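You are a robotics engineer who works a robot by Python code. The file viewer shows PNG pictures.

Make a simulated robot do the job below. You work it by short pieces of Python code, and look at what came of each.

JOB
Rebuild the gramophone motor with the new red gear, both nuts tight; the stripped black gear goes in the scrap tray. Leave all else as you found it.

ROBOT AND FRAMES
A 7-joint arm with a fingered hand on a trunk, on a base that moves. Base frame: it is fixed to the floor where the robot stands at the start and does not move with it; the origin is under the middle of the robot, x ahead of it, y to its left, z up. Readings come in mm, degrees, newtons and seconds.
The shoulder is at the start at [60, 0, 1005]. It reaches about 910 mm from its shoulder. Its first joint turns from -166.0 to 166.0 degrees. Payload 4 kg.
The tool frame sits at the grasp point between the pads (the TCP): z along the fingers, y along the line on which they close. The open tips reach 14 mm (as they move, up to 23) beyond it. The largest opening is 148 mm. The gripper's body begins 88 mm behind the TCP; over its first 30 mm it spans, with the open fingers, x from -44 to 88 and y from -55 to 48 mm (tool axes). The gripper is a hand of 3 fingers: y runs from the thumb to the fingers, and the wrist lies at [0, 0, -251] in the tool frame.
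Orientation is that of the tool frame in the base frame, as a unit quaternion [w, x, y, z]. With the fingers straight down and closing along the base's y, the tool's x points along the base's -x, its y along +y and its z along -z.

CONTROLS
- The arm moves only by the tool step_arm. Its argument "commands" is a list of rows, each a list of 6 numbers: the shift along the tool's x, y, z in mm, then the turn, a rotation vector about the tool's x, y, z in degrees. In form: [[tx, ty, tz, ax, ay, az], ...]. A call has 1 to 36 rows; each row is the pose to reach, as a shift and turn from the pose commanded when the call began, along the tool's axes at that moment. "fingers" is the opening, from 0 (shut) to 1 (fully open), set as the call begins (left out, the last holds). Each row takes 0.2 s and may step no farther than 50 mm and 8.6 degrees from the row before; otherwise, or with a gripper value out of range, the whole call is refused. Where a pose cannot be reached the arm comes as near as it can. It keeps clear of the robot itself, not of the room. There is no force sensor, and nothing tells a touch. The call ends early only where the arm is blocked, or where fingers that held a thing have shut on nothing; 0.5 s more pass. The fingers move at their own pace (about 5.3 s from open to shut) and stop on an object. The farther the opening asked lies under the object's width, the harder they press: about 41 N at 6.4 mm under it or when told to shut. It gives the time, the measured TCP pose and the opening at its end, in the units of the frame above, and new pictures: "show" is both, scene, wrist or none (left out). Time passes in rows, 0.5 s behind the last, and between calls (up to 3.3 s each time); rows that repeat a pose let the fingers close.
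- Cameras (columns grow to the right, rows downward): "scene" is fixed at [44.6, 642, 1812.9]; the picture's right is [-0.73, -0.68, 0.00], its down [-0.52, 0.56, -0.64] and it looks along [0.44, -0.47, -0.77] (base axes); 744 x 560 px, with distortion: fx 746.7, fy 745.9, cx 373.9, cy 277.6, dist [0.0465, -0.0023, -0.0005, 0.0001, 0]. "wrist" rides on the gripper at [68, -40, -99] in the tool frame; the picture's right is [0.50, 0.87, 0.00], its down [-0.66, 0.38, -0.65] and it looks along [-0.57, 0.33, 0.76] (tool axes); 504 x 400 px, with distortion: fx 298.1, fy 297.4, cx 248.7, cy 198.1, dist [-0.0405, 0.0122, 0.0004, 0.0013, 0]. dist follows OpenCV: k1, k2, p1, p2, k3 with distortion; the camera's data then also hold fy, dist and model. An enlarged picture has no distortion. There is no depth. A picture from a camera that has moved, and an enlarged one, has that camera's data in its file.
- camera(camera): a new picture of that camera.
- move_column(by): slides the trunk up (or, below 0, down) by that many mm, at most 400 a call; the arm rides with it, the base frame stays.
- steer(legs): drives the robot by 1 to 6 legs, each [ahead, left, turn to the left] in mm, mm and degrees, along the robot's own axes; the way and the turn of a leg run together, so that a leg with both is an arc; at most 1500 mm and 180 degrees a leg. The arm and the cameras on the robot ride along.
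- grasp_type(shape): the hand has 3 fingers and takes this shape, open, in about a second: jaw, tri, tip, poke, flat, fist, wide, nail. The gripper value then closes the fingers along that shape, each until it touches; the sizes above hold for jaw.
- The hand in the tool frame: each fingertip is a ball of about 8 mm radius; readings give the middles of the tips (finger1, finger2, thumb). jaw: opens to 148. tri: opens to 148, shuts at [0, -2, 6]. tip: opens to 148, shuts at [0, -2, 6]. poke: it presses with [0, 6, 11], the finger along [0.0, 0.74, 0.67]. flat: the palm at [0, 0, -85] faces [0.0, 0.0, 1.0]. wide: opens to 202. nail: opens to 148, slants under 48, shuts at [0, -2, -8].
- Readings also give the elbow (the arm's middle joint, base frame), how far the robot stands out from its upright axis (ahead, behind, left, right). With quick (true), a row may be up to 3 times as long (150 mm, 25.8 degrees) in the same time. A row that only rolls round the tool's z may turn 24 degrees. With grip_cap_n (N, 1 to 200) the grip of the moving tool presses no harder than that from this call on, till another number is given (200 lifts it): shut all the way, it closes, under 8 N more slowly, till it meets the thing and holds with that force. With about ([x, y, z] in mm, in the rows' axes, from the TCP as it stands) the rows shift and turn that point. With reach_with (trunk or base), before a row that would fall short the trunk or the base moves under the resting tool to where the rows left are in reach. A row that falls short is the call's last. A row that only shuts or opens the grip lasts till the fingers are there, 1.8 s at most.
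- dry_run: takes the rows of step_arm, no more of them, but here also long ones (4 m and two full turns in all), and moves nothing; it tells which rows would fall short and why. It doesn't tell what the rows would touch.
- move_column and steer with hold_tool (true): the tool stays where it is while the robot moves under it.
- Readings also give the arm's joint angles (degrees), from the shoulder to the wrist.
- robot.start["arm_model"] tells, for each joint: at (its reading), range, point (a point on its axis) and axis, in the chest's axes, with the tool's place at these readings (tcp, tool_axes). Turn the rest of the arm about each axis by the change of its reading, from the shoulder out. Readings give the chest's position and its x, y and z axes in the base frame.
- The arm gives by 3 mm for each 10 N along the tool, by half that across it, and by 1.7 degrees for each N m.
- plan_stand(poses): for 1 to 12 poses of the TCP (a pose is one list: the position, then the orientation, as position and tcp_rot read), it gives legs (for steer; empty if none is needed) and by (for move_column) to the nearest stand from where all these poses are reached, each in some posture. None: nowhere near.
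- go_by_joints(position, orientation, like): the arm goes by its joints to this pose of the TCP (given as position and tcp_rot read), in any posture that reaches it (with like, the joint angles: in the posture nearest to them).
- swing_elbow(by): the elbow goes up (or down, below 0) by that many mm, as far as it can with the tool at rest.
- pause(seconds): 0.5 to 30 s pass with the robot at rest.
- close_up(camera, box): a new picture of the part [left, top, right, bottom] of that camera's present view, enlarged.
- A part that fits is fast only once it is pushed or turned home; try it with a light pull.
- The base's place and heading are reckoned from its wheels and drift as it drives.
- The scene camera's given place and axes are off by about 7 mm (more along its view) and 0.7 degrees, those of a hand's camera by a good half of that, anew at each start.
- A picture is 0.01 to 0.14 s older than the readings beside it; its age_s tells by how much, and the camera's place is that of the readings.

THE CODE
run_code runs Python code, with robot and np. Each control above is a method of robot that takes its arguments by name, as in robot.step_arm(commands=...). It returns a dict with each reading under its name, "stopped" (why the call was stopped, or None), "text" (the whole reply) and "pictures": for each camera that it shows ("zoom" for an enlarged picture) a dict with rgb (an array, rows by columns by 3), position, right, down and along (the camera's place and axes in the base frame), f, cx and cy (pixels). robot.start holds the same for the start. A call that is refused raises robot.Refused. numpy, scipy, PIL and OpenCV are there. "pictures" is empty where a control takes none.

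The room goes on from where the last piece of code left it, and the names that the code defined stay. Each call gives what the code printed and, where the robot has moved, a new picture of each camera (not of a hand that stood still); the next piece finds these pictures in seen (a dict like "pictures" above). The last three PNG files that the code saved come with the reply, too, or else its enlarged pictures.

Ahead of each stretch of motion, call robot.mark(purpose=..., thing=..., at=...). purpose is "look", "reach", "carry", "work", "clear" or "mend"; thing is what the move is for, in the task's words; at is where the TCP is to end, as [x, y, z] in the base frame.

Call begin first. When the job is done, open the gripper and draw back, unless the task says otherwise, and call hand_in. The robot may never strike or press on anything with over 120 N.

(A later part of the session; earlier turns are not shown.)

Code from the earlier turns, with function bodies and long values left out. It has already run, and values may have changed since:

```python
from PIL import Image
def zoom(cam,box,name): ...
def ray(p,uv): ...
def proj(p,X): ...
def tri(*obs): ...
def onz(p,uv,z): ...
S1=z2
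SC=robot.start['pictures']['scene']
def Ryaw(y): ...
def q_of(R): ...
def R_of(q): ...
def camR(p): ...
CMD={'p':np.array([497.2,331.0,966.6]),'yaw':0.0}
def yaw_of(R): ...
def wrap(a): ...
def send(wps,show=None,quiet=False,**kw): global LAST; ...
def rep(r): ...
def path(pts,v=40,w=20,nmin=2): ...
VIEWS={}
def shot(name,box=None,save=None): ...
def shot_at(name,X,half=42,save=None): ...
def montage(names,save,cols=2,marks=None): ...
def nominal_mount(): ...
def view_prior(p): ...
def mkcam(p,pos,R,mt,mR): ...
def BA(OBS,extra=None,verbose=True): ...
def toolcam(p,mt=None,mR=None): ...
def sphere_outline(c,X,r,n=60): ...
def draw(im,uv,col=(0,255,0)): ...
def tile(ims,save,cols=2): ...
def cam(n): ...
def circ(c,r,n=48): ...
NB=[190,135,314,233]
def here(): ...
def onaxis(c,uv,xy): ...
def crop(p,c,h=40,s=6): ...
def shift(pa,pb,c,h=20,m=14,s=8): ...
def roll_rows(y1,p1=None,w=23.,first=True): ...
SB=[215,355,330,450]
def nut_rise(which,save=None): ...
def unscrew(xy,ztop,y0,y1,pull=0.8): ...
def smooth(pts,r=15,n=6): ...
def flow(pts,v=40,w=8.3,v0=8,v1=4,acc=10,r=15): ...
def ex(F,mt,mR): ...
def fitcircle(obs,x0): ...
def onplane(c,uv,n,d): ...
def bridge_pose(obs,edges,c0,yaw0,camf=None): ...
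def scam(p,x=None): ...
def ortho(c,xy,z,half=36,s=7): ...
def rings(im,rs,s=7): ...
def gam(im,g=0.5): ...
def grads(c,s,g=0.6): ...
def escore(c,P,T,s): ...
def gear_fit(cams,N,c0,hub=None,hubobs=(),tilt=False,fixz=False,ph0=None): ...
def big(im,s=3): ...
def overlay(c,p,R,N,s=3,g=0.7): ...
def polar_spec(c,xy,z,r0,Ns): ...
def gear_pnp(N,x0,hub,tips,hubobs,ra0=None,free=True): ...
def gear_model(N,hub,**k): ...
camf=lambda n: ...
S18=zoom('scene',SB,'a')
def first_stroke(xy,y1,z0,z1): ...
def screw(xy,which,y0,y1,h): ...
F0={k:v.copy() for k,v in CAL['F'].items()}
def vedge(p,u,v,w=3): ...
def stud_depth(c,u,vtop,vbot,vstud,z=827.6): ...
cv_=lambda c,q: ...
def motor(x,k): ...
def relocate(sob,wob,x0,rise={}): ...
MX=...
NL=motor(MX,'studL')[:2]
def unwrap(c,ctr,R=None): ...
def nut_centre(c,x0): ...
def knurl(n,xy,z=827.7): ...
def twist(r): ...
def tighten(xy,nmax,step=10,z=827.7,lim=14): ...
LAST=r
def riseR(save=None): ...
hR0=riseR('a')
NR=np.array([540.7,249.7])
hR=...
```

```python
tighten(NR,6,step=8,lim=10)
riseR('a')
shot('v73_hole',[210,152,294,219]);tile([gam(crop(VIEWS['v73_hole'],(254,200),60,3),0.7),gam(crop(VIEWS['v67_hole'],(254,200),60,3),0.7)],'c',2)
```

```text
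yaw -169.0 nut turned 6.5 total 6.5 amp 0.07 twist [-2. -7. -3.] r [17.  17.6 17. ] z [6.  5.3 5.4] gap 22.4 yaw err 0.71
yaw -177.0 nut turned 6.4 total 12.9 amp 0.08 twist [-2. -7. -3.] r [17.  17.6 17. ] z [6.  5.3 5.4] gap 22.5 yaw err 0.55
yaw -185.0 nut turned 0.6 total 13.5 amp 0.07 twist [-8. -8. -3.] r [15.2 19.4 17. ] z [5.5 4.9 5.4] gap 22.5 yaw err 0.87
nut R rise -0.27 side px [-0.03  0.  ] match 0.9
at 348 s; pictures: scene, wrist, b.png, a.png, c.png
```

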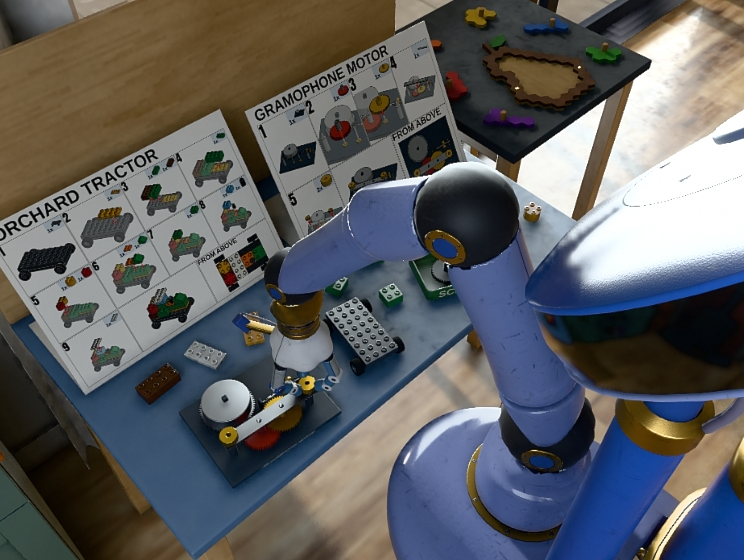

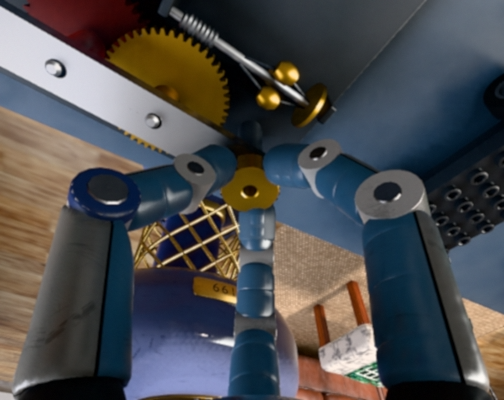

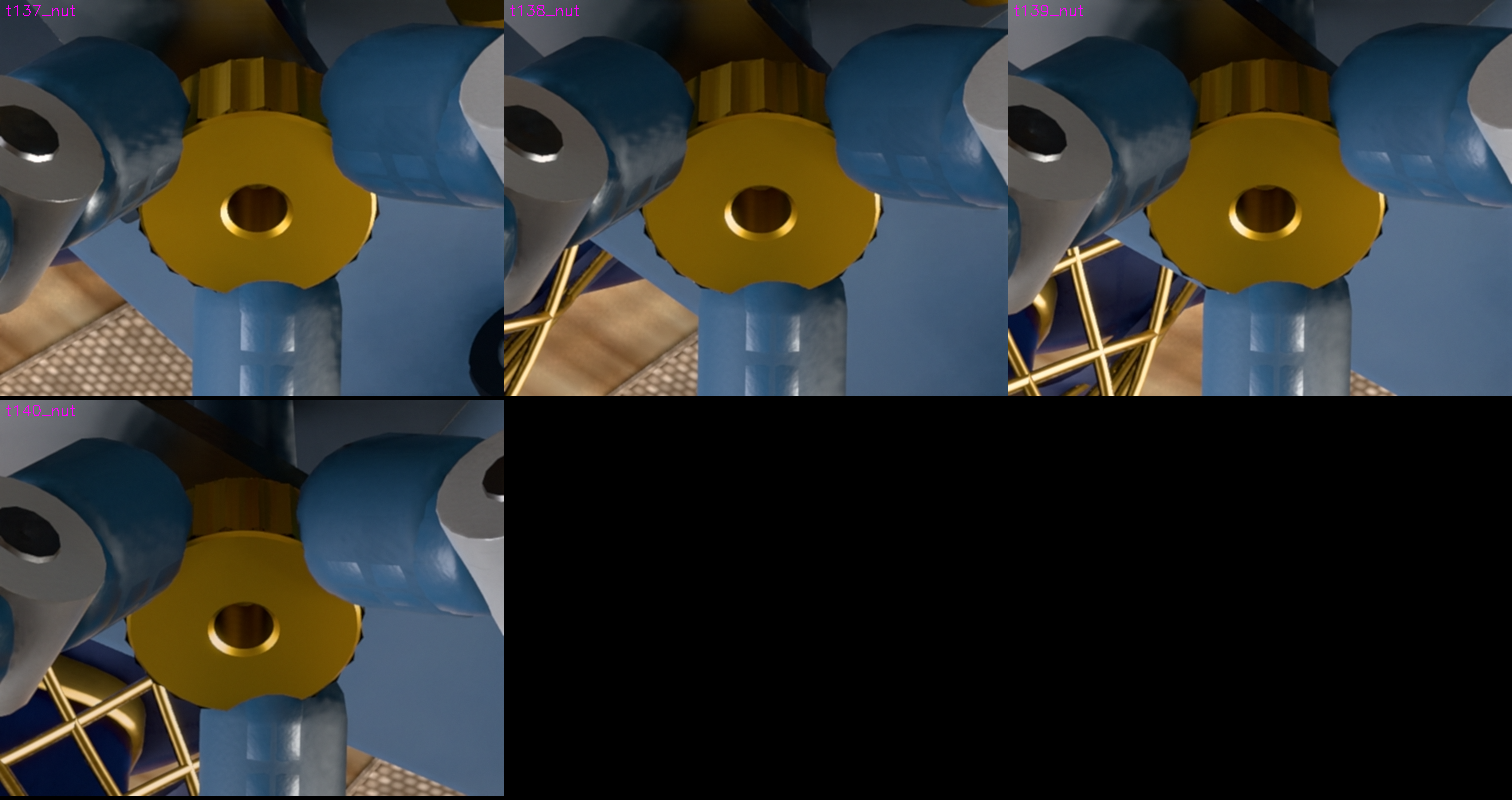

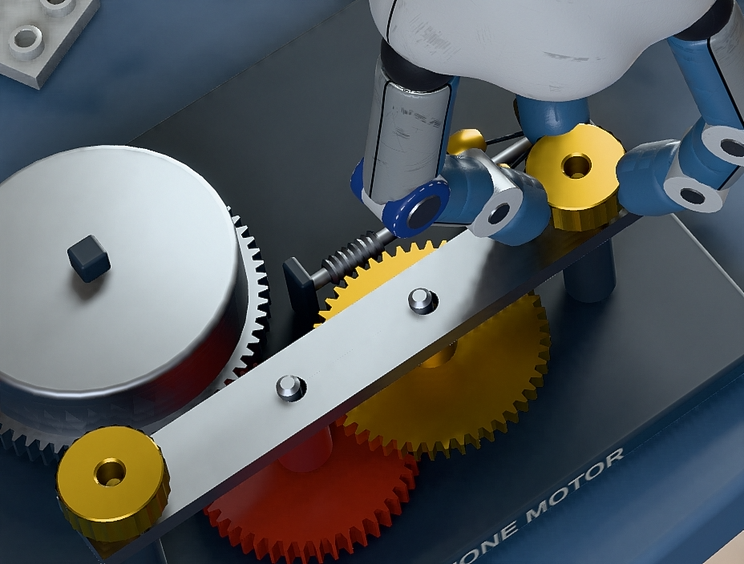

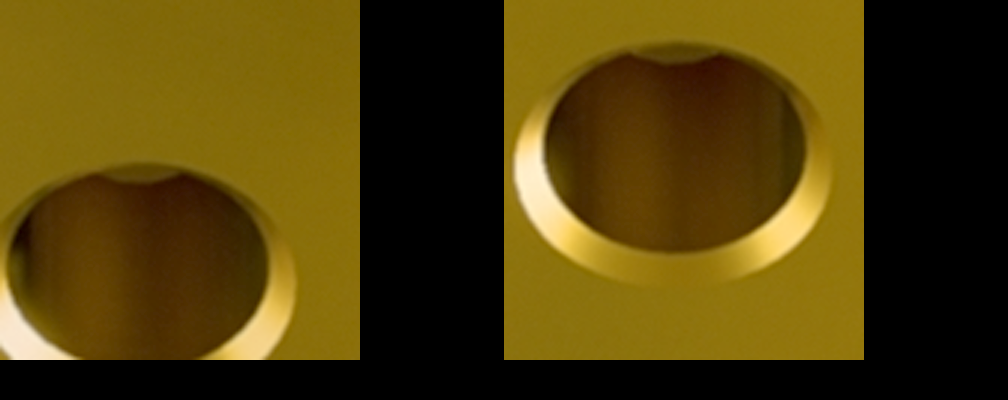

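```python
robot.mark(purpose='clear',thing='right nut',at=[*NR,831.2])
r=send([here()],fingers=0.225)
shot('v74_nut',NB);shot('v74_hole',[210,152,294,219]);print(knurl('v74_nut',NR,827.4),knurl('v74_hole',NR,827.4),'engage',knurl('v71_nut',NR,831.7))
riseR('a')
tile([gam(crop(VIEWS['v74_hole'],(254,200),50,4),0.7),gam(crop(VIEWS['v67_hole'],(254,200),50,4),0.7)],'c',2)
```

```text
t 349.0 cmd [540.7 249.7 831.2] -185.0 err [-0.2  1.4  0.3] rot [-0.01 -0.23  0.41] gap 31.6 tips [[19.2, 9.6, 4.8], [-18.8, 14.3, 6.1], [-0.5, -21.6, 4.8]] q [-28.5, 16.3, -15.0, 127.0, 6.8, 37.2, 103.5] chest z 1004.6
(np.float64(4.795876198227668), np.float64(0.11896869685824929)) (np.float64(4.807106424622822), np.float64(0.1503270146861412)) engage (np.float64(7.688194041939526), np.float64(0.12146871983413142))
nut R rise -0.28 side px [ 0.09 -0.01] match 0.883
at 349 s; pictures: scene, wrist, a.png, c.png
```

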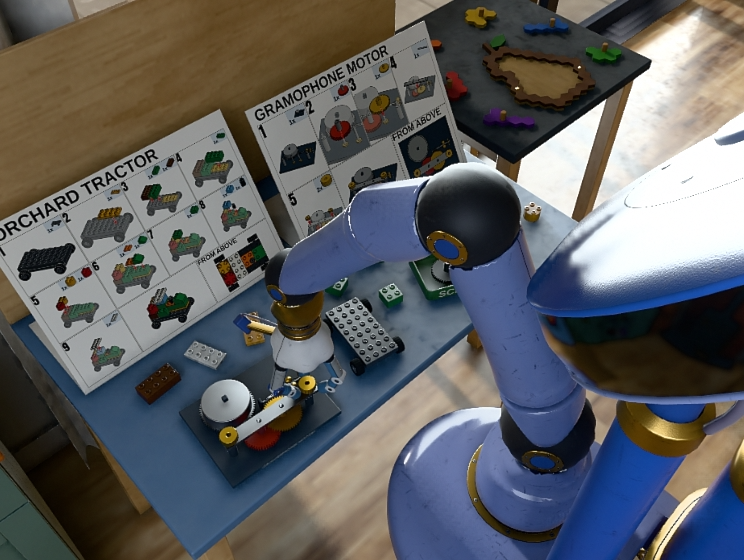

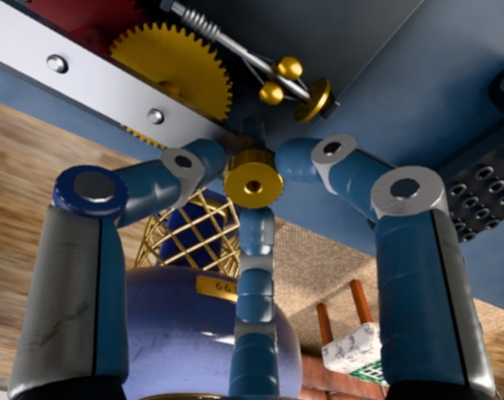

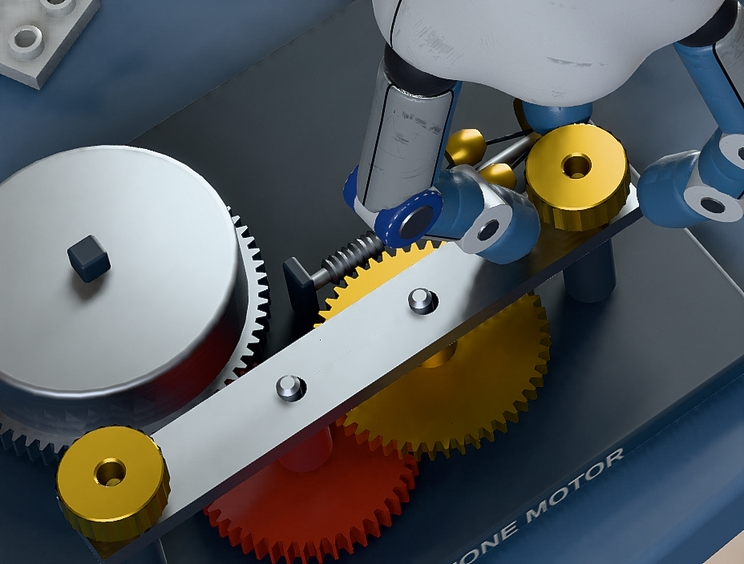

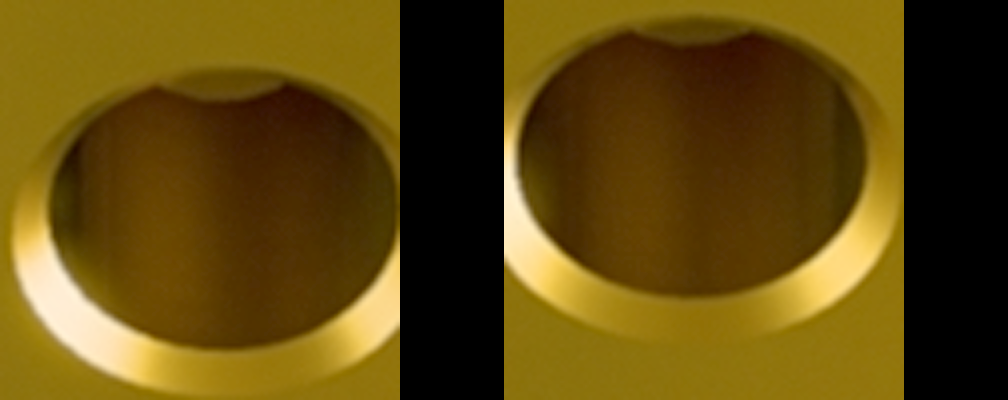

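```python
def depth2(n,u,vin,vstud,z=827.5):
    c=cam(n);b,s=vedge(c,u,vin,2.5),vedge(c,u,vstud,2)
    B=onz(c,(u,b),z-0.7);d=B[:2]-c['position'][:2];d/=np.linalg.norm(d);S=onaxis(c,(u,s),B[:2]-(3.4-1.9)*d);return round(z-S[2],3),round(b,2),round(s,2)
print('R now',depth2('v74_hole',cv_(254,223),cv_(200,349),cv_(200,100)))
print('L now',depth2('v67_hole',cv_(254,189),cv_(200,297),cv_(200,46)))
print('L after slip',depth2('v62_hole',cv_(252,204),cv_(196,330),cv_(196,110),829.1))
print('R orig',depth2('v13_nutR',cv_(274,202),cv_(228,308),cv_(228,139)),depth2('v14_nutR',256,239,195.5))
print('L orig',depth2('v3_cFL',cv_(448,202),cv_(140,327),cv_(140,138)),depth2('v4_nutL',262.5,233,188))
S30=robot.close_up(camera='scene',box=SB)['pictures']['zoom']
bl=proj(scam(S1),motor(MX,'nutL'))-proj(scam(S1),F0['nutL'])
print('pinL',shift(S18,S30,(318,338),8,m=60),proj(scam(S1),motor(MX,'pinL'))-proj(scam(S1),F0['pinL']))
print('nutL',shift(S1,S30,(152,436),m=50),bl)
```

```text
R now (np.float64(6.587), np.float64(237.08), np.float64(174.63))
L now (np.float64(6.671), np.float64(223.93), np.float64(160.73))
L after slip (np.float64(6.725), np.float64(228.38), np.float64(173.13))
R orig (np.float64(6.599), np.float64(254.73), np.float64(212.28)) (np.float64(6.635), np.float64(238.75), np.float64(195.3))
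L orig (np.float64(6.636), np.float64(171.58), np.float64(123.87)) (np.float64(6.714), np.float64(233.0), np.float64(187.5))
pinL (array([-31.375,  45.375]), 0.961) [-31.322  45.363]
nutL (array([-42.125,  37.   ]), 0.952) [-42.203  36.938]
at 349 s; pictures: 625_zoom.png
```

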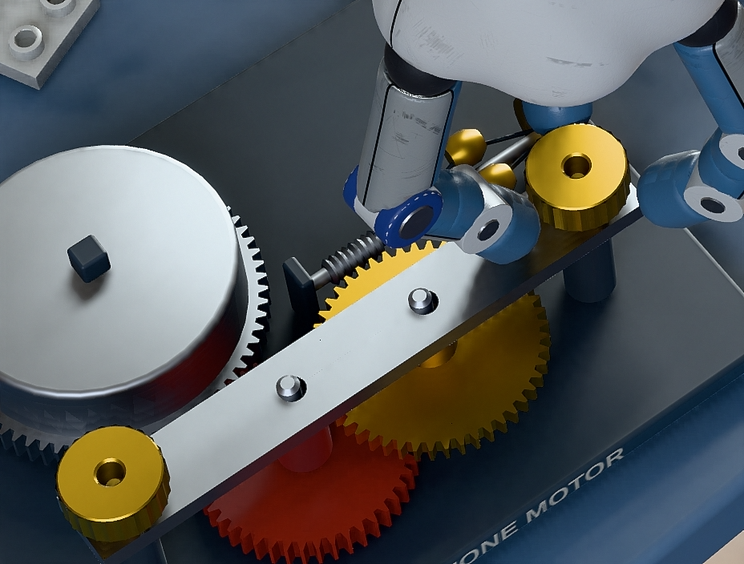

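```python
def depth3(n,xy,z=827.6):
    c=cam(n);ct=nut_centre(c,[*xy,z]);d=ct[:2]-c['position'][:2];d/=np.linalg.norm(d)
    a=proj(c,[*(ct[:2]+3.35*d),z-0.7]);s=proj(c,[*(ct[:2]+1.9*d),z-6.6])
    return depth2(n,a[0],a[1],s[1],z)[0]
print('L',[(i,float(depth3('t%d_nut'%i,NL))) for i in range(101,121)])
print('R',[(i,float(depth3('t%d_nut'%i,NR))) for i in range(121,141)])
print('orig L',[float(depth3(n,F0['nutL'][:2])) for n in ['v2_nutL','v3_nutL','v3_cFL','v4_nutL']],'orig R',[float(depth3(n,F0['nutR'][:2])) for n in ['v13_nutR','v14_nutR']])
print('now L',[float(depth3(n,NL)) for n in ['v67_nut','v67_hole','v68_nut']],'now R',[float(depth3(n,NR)) for n in ['v73_hole','v74_nut','v74_hole']])
```

```text
L [(101, 6.772), (102, 6.727), (103, 6.7), (104, 6.672), (105, 6.646), (106, 6.618), (107, 6.61), (108, 6.61), (109, 6.62), (110, 6.562), (111, 6.591), (112, 6.554), (113, 6.507), (114, 6.592), (115, 6.582), (116, 6.537), (117, 6.555), (118, 6.545), (119, 6.545), (120, 6.601)]
R [(121, 6.835), (122, 6.77), (123, 6.751), (124, 6.695), (125, 6.666), (126, 6.695), (127, 6.629), (128, 6.601), (129, 6.61), (130, 6.618), (131, 6.609), (132, 6.6), (133, 6.601), (134, 6.582), (135, 6.591), (136, 6.619), (137, 6.61), (138, 6.591), (139, 6.563), (140, 6.612)]
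orig L [6.395, 6.653, 6.629, 6.714] orig R [6.598, 6.628]
now L [6.648, 6.657, 6.687] now R [6.62, 6.553, 6.585]
at 349 s; pictures: none, as the robot has not moved
```

```python
robot.mark(purpose='work',thing='tighten the right nut',at=[*NR,831.2])
r=send([here()],fingers=0.0,grip_cap_n=32)
tighten(NR,2,step=7,lim=9)
tw,rad,tz=twist(LAST)
if np.ptp(tw)<10 and abs(tw.mean())<7: tighten(NR,2,step=7,lim=9)
riseR('a')
```

```text
t 350.3 cmd [540.7 249.7 831.2] -185.0 err [ 0.   1.3 -0.6] rot [-0.01 -0.23  0.19] gap 21.0 tips [[15.3, 9.1, 5.0], [-15.0, 8.7, 6.1], [-0.6, -17.0, 5.1]] q [-28.5, 16.4, -15.0, 127.0, 6.8, 37.1, 103.6] chest z 1004.6
yaw -192.0 nut turned -0.1 total -0.1 amp 0.11 twist [-7. -4. -2.] r [17.4 17.8 17. ] z [4.9 4.8 5.1] gap 21.3 yaw err -0.05
yaw -199.0 nut turned 0.5 total 0.5 amp 0.08 twist [-10. -10.   2.] r [18.3 17.1 16.9] z [5.2 5.8 4.6] gap 21.2 yaw err 0.24
nut R rise -0.33 side px [-0.04  0.01] match 0.819
at 353 s; pictures: scene, wrist, b.png, a.png
```

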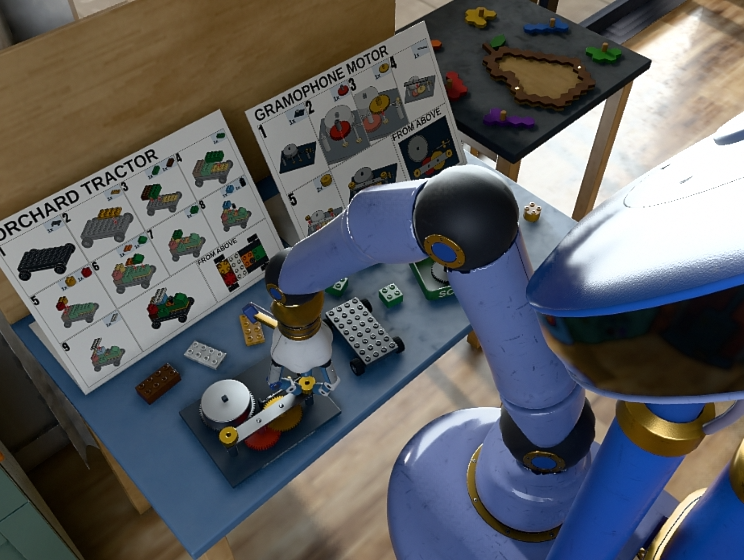

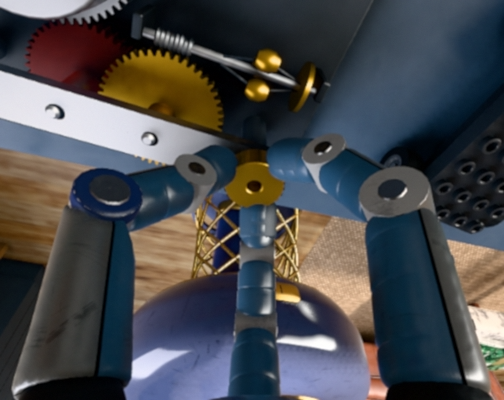

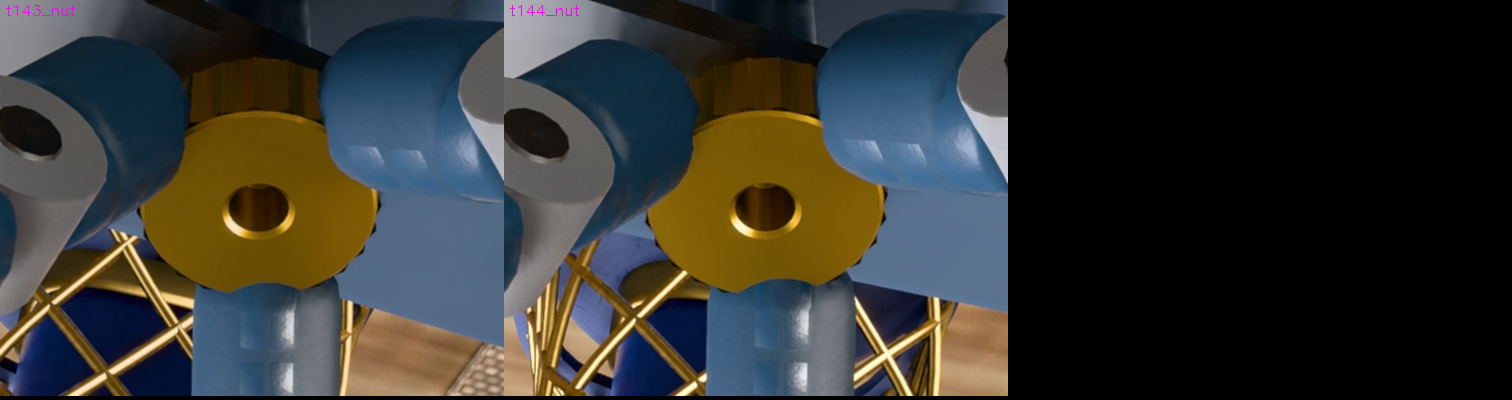

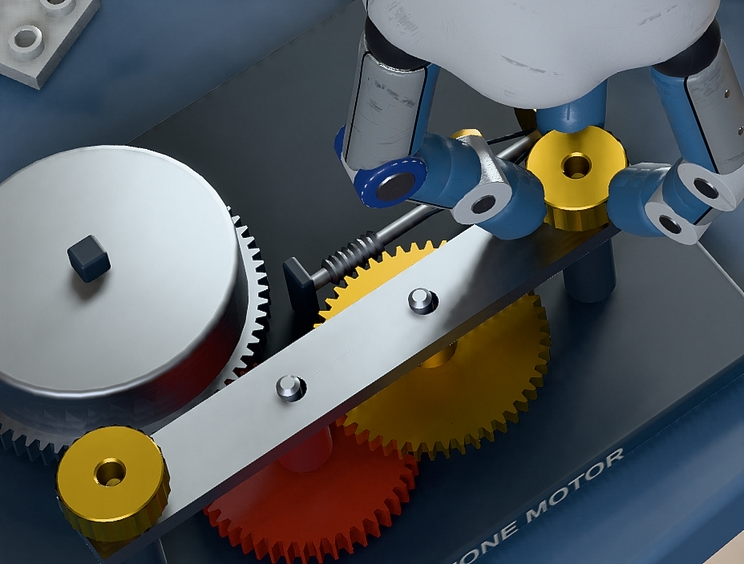

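```python
robot.mark(purpose='clear',thing='gramophone motor',at=[505,215,965])
r=send([here()],fingers=0.28)
r=send(flow([(*NR,885,CMD['yaw']),(505,215,965,CMD['yaw']+15)],v=30,r=25),fingers=0.8)
E1=zoom('scene',[170,335,350,490],'a')
E2=zoom('scene',[390,180,560,310],'b')
Ef=robot.camera(camera='scene')['pictures']['scene']
Image.fromarray(np.hstack([SC['rgb'][150:520,100:580],Ef['rgb'][150:520,100:580]])).resize((1920,740),Image.BICUBIC).save('c.png')
```

```text
t 354.4 cmd [540.7 249.7 831.2] -199.0 err [-0.4  1.6  1.3] rot [ 0.23 -0.04  0.11] gap 42.4 tips [[26.0, 14.1, 5.8], [-25.2, 14.9, 4.3], [0.2, -27.9, 6.0]] q [-30.8, 16.6, -17.7, 126.9, 8.4, 37.6, 116.0] chest z 1004.6
t 356.6 cmd [505. 215. 965.] -184.0 err [0.  0.6 0.8] rot [ 0.34 -0.13 -0.13] gap 117.3 tips [[57.8, 33.8, 6.5], [-57.7, 35.0, 7.0], [-0.5, -67.4, 5.9]] q [-30.8, -4.9, -19.5, 123.9, -1.7, 60.6, 106.4] chest z 1004.6
at 357 s; pictures: scene, wrist, a.png, b.png, c.png
```

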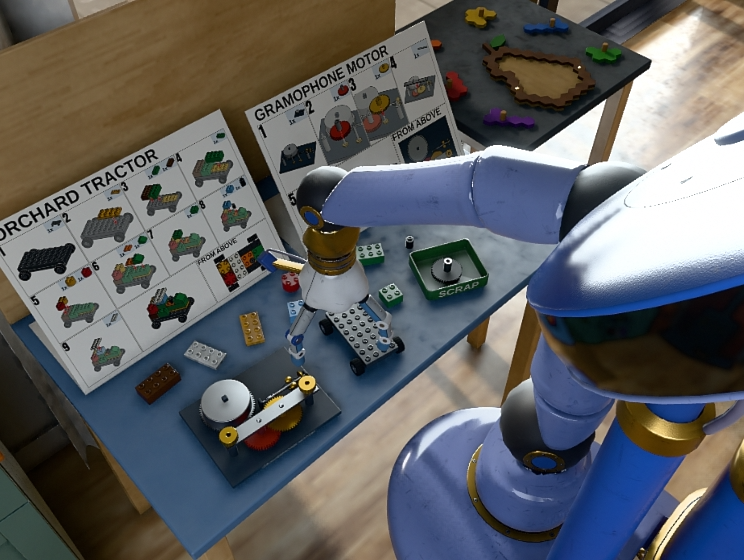

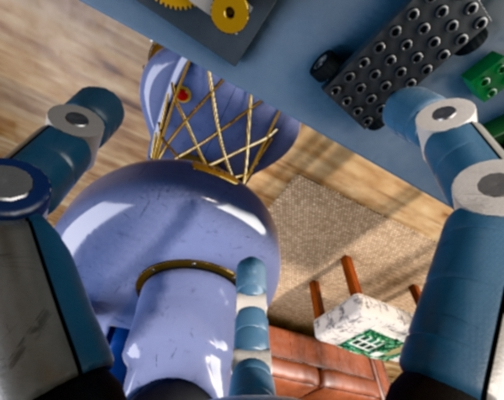

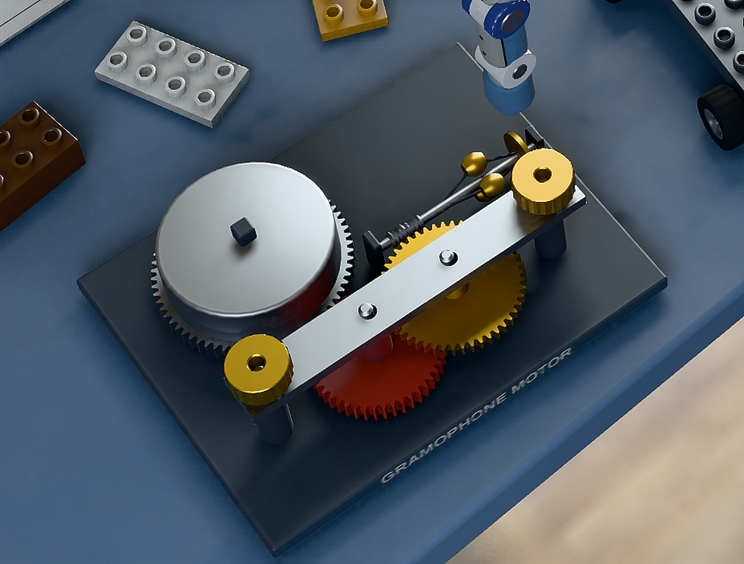

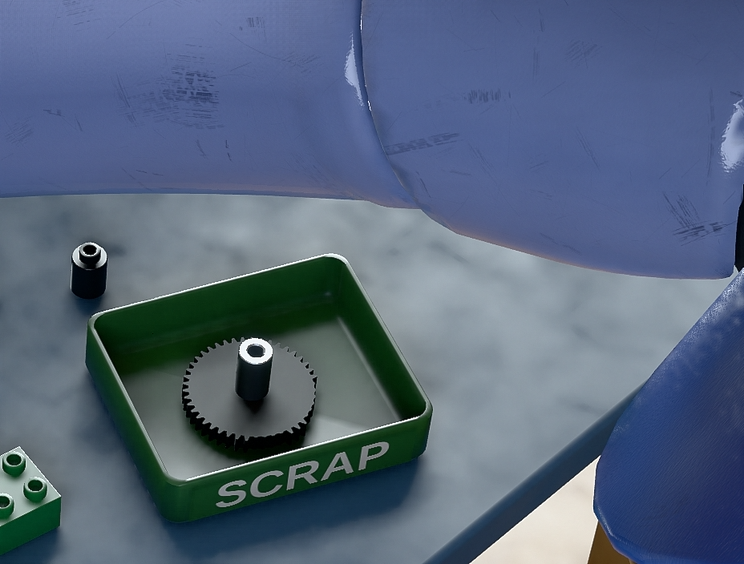

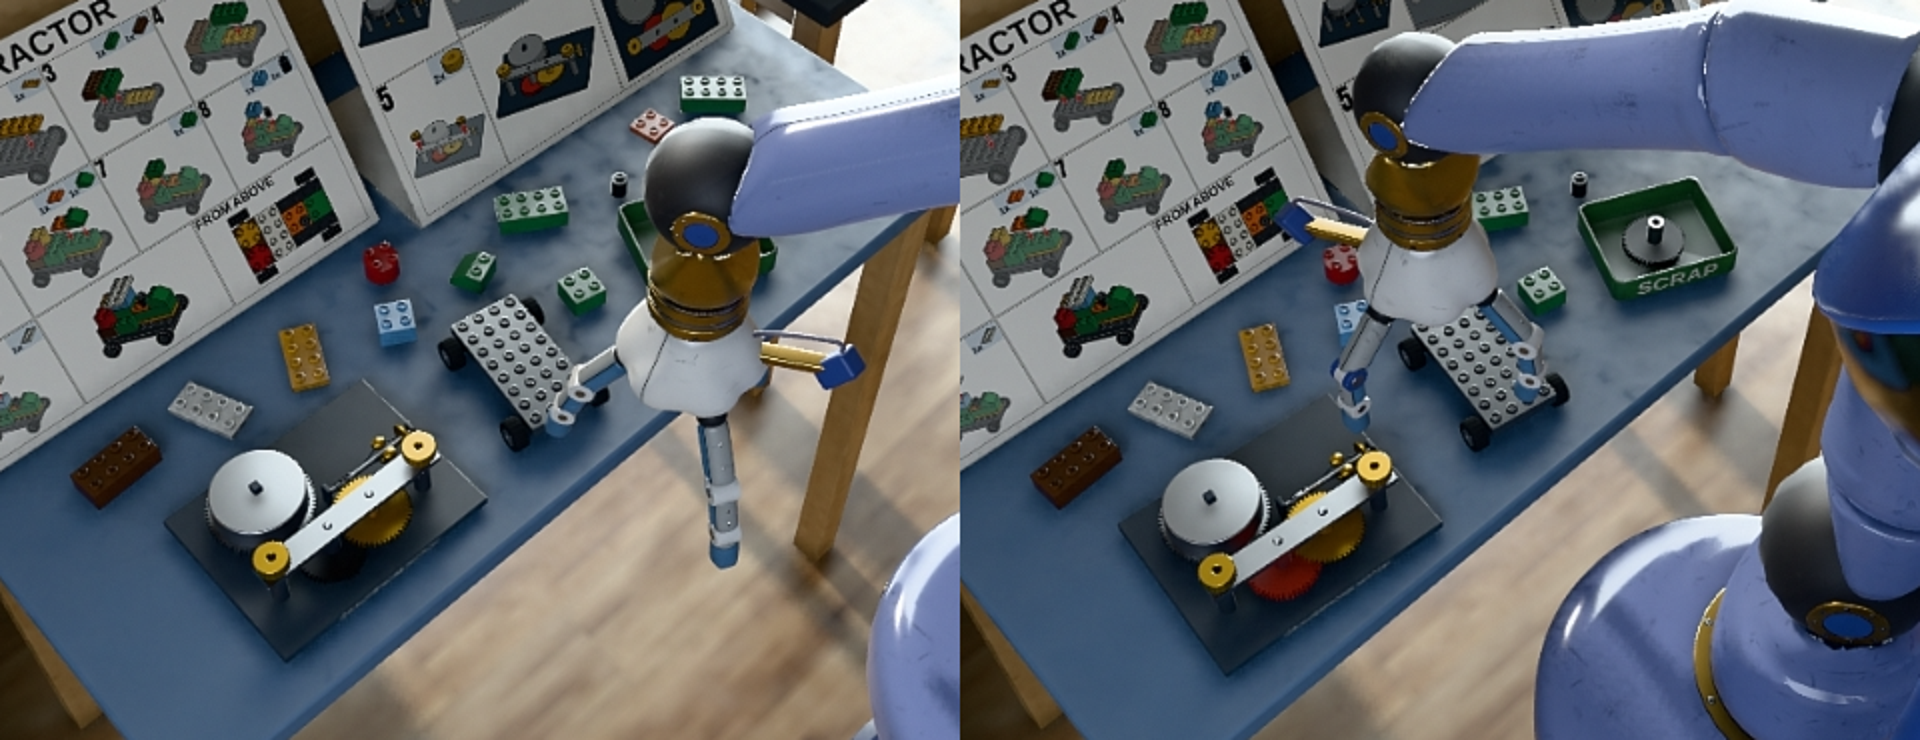

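Request:
hand_in()

```text
Handed in.
```

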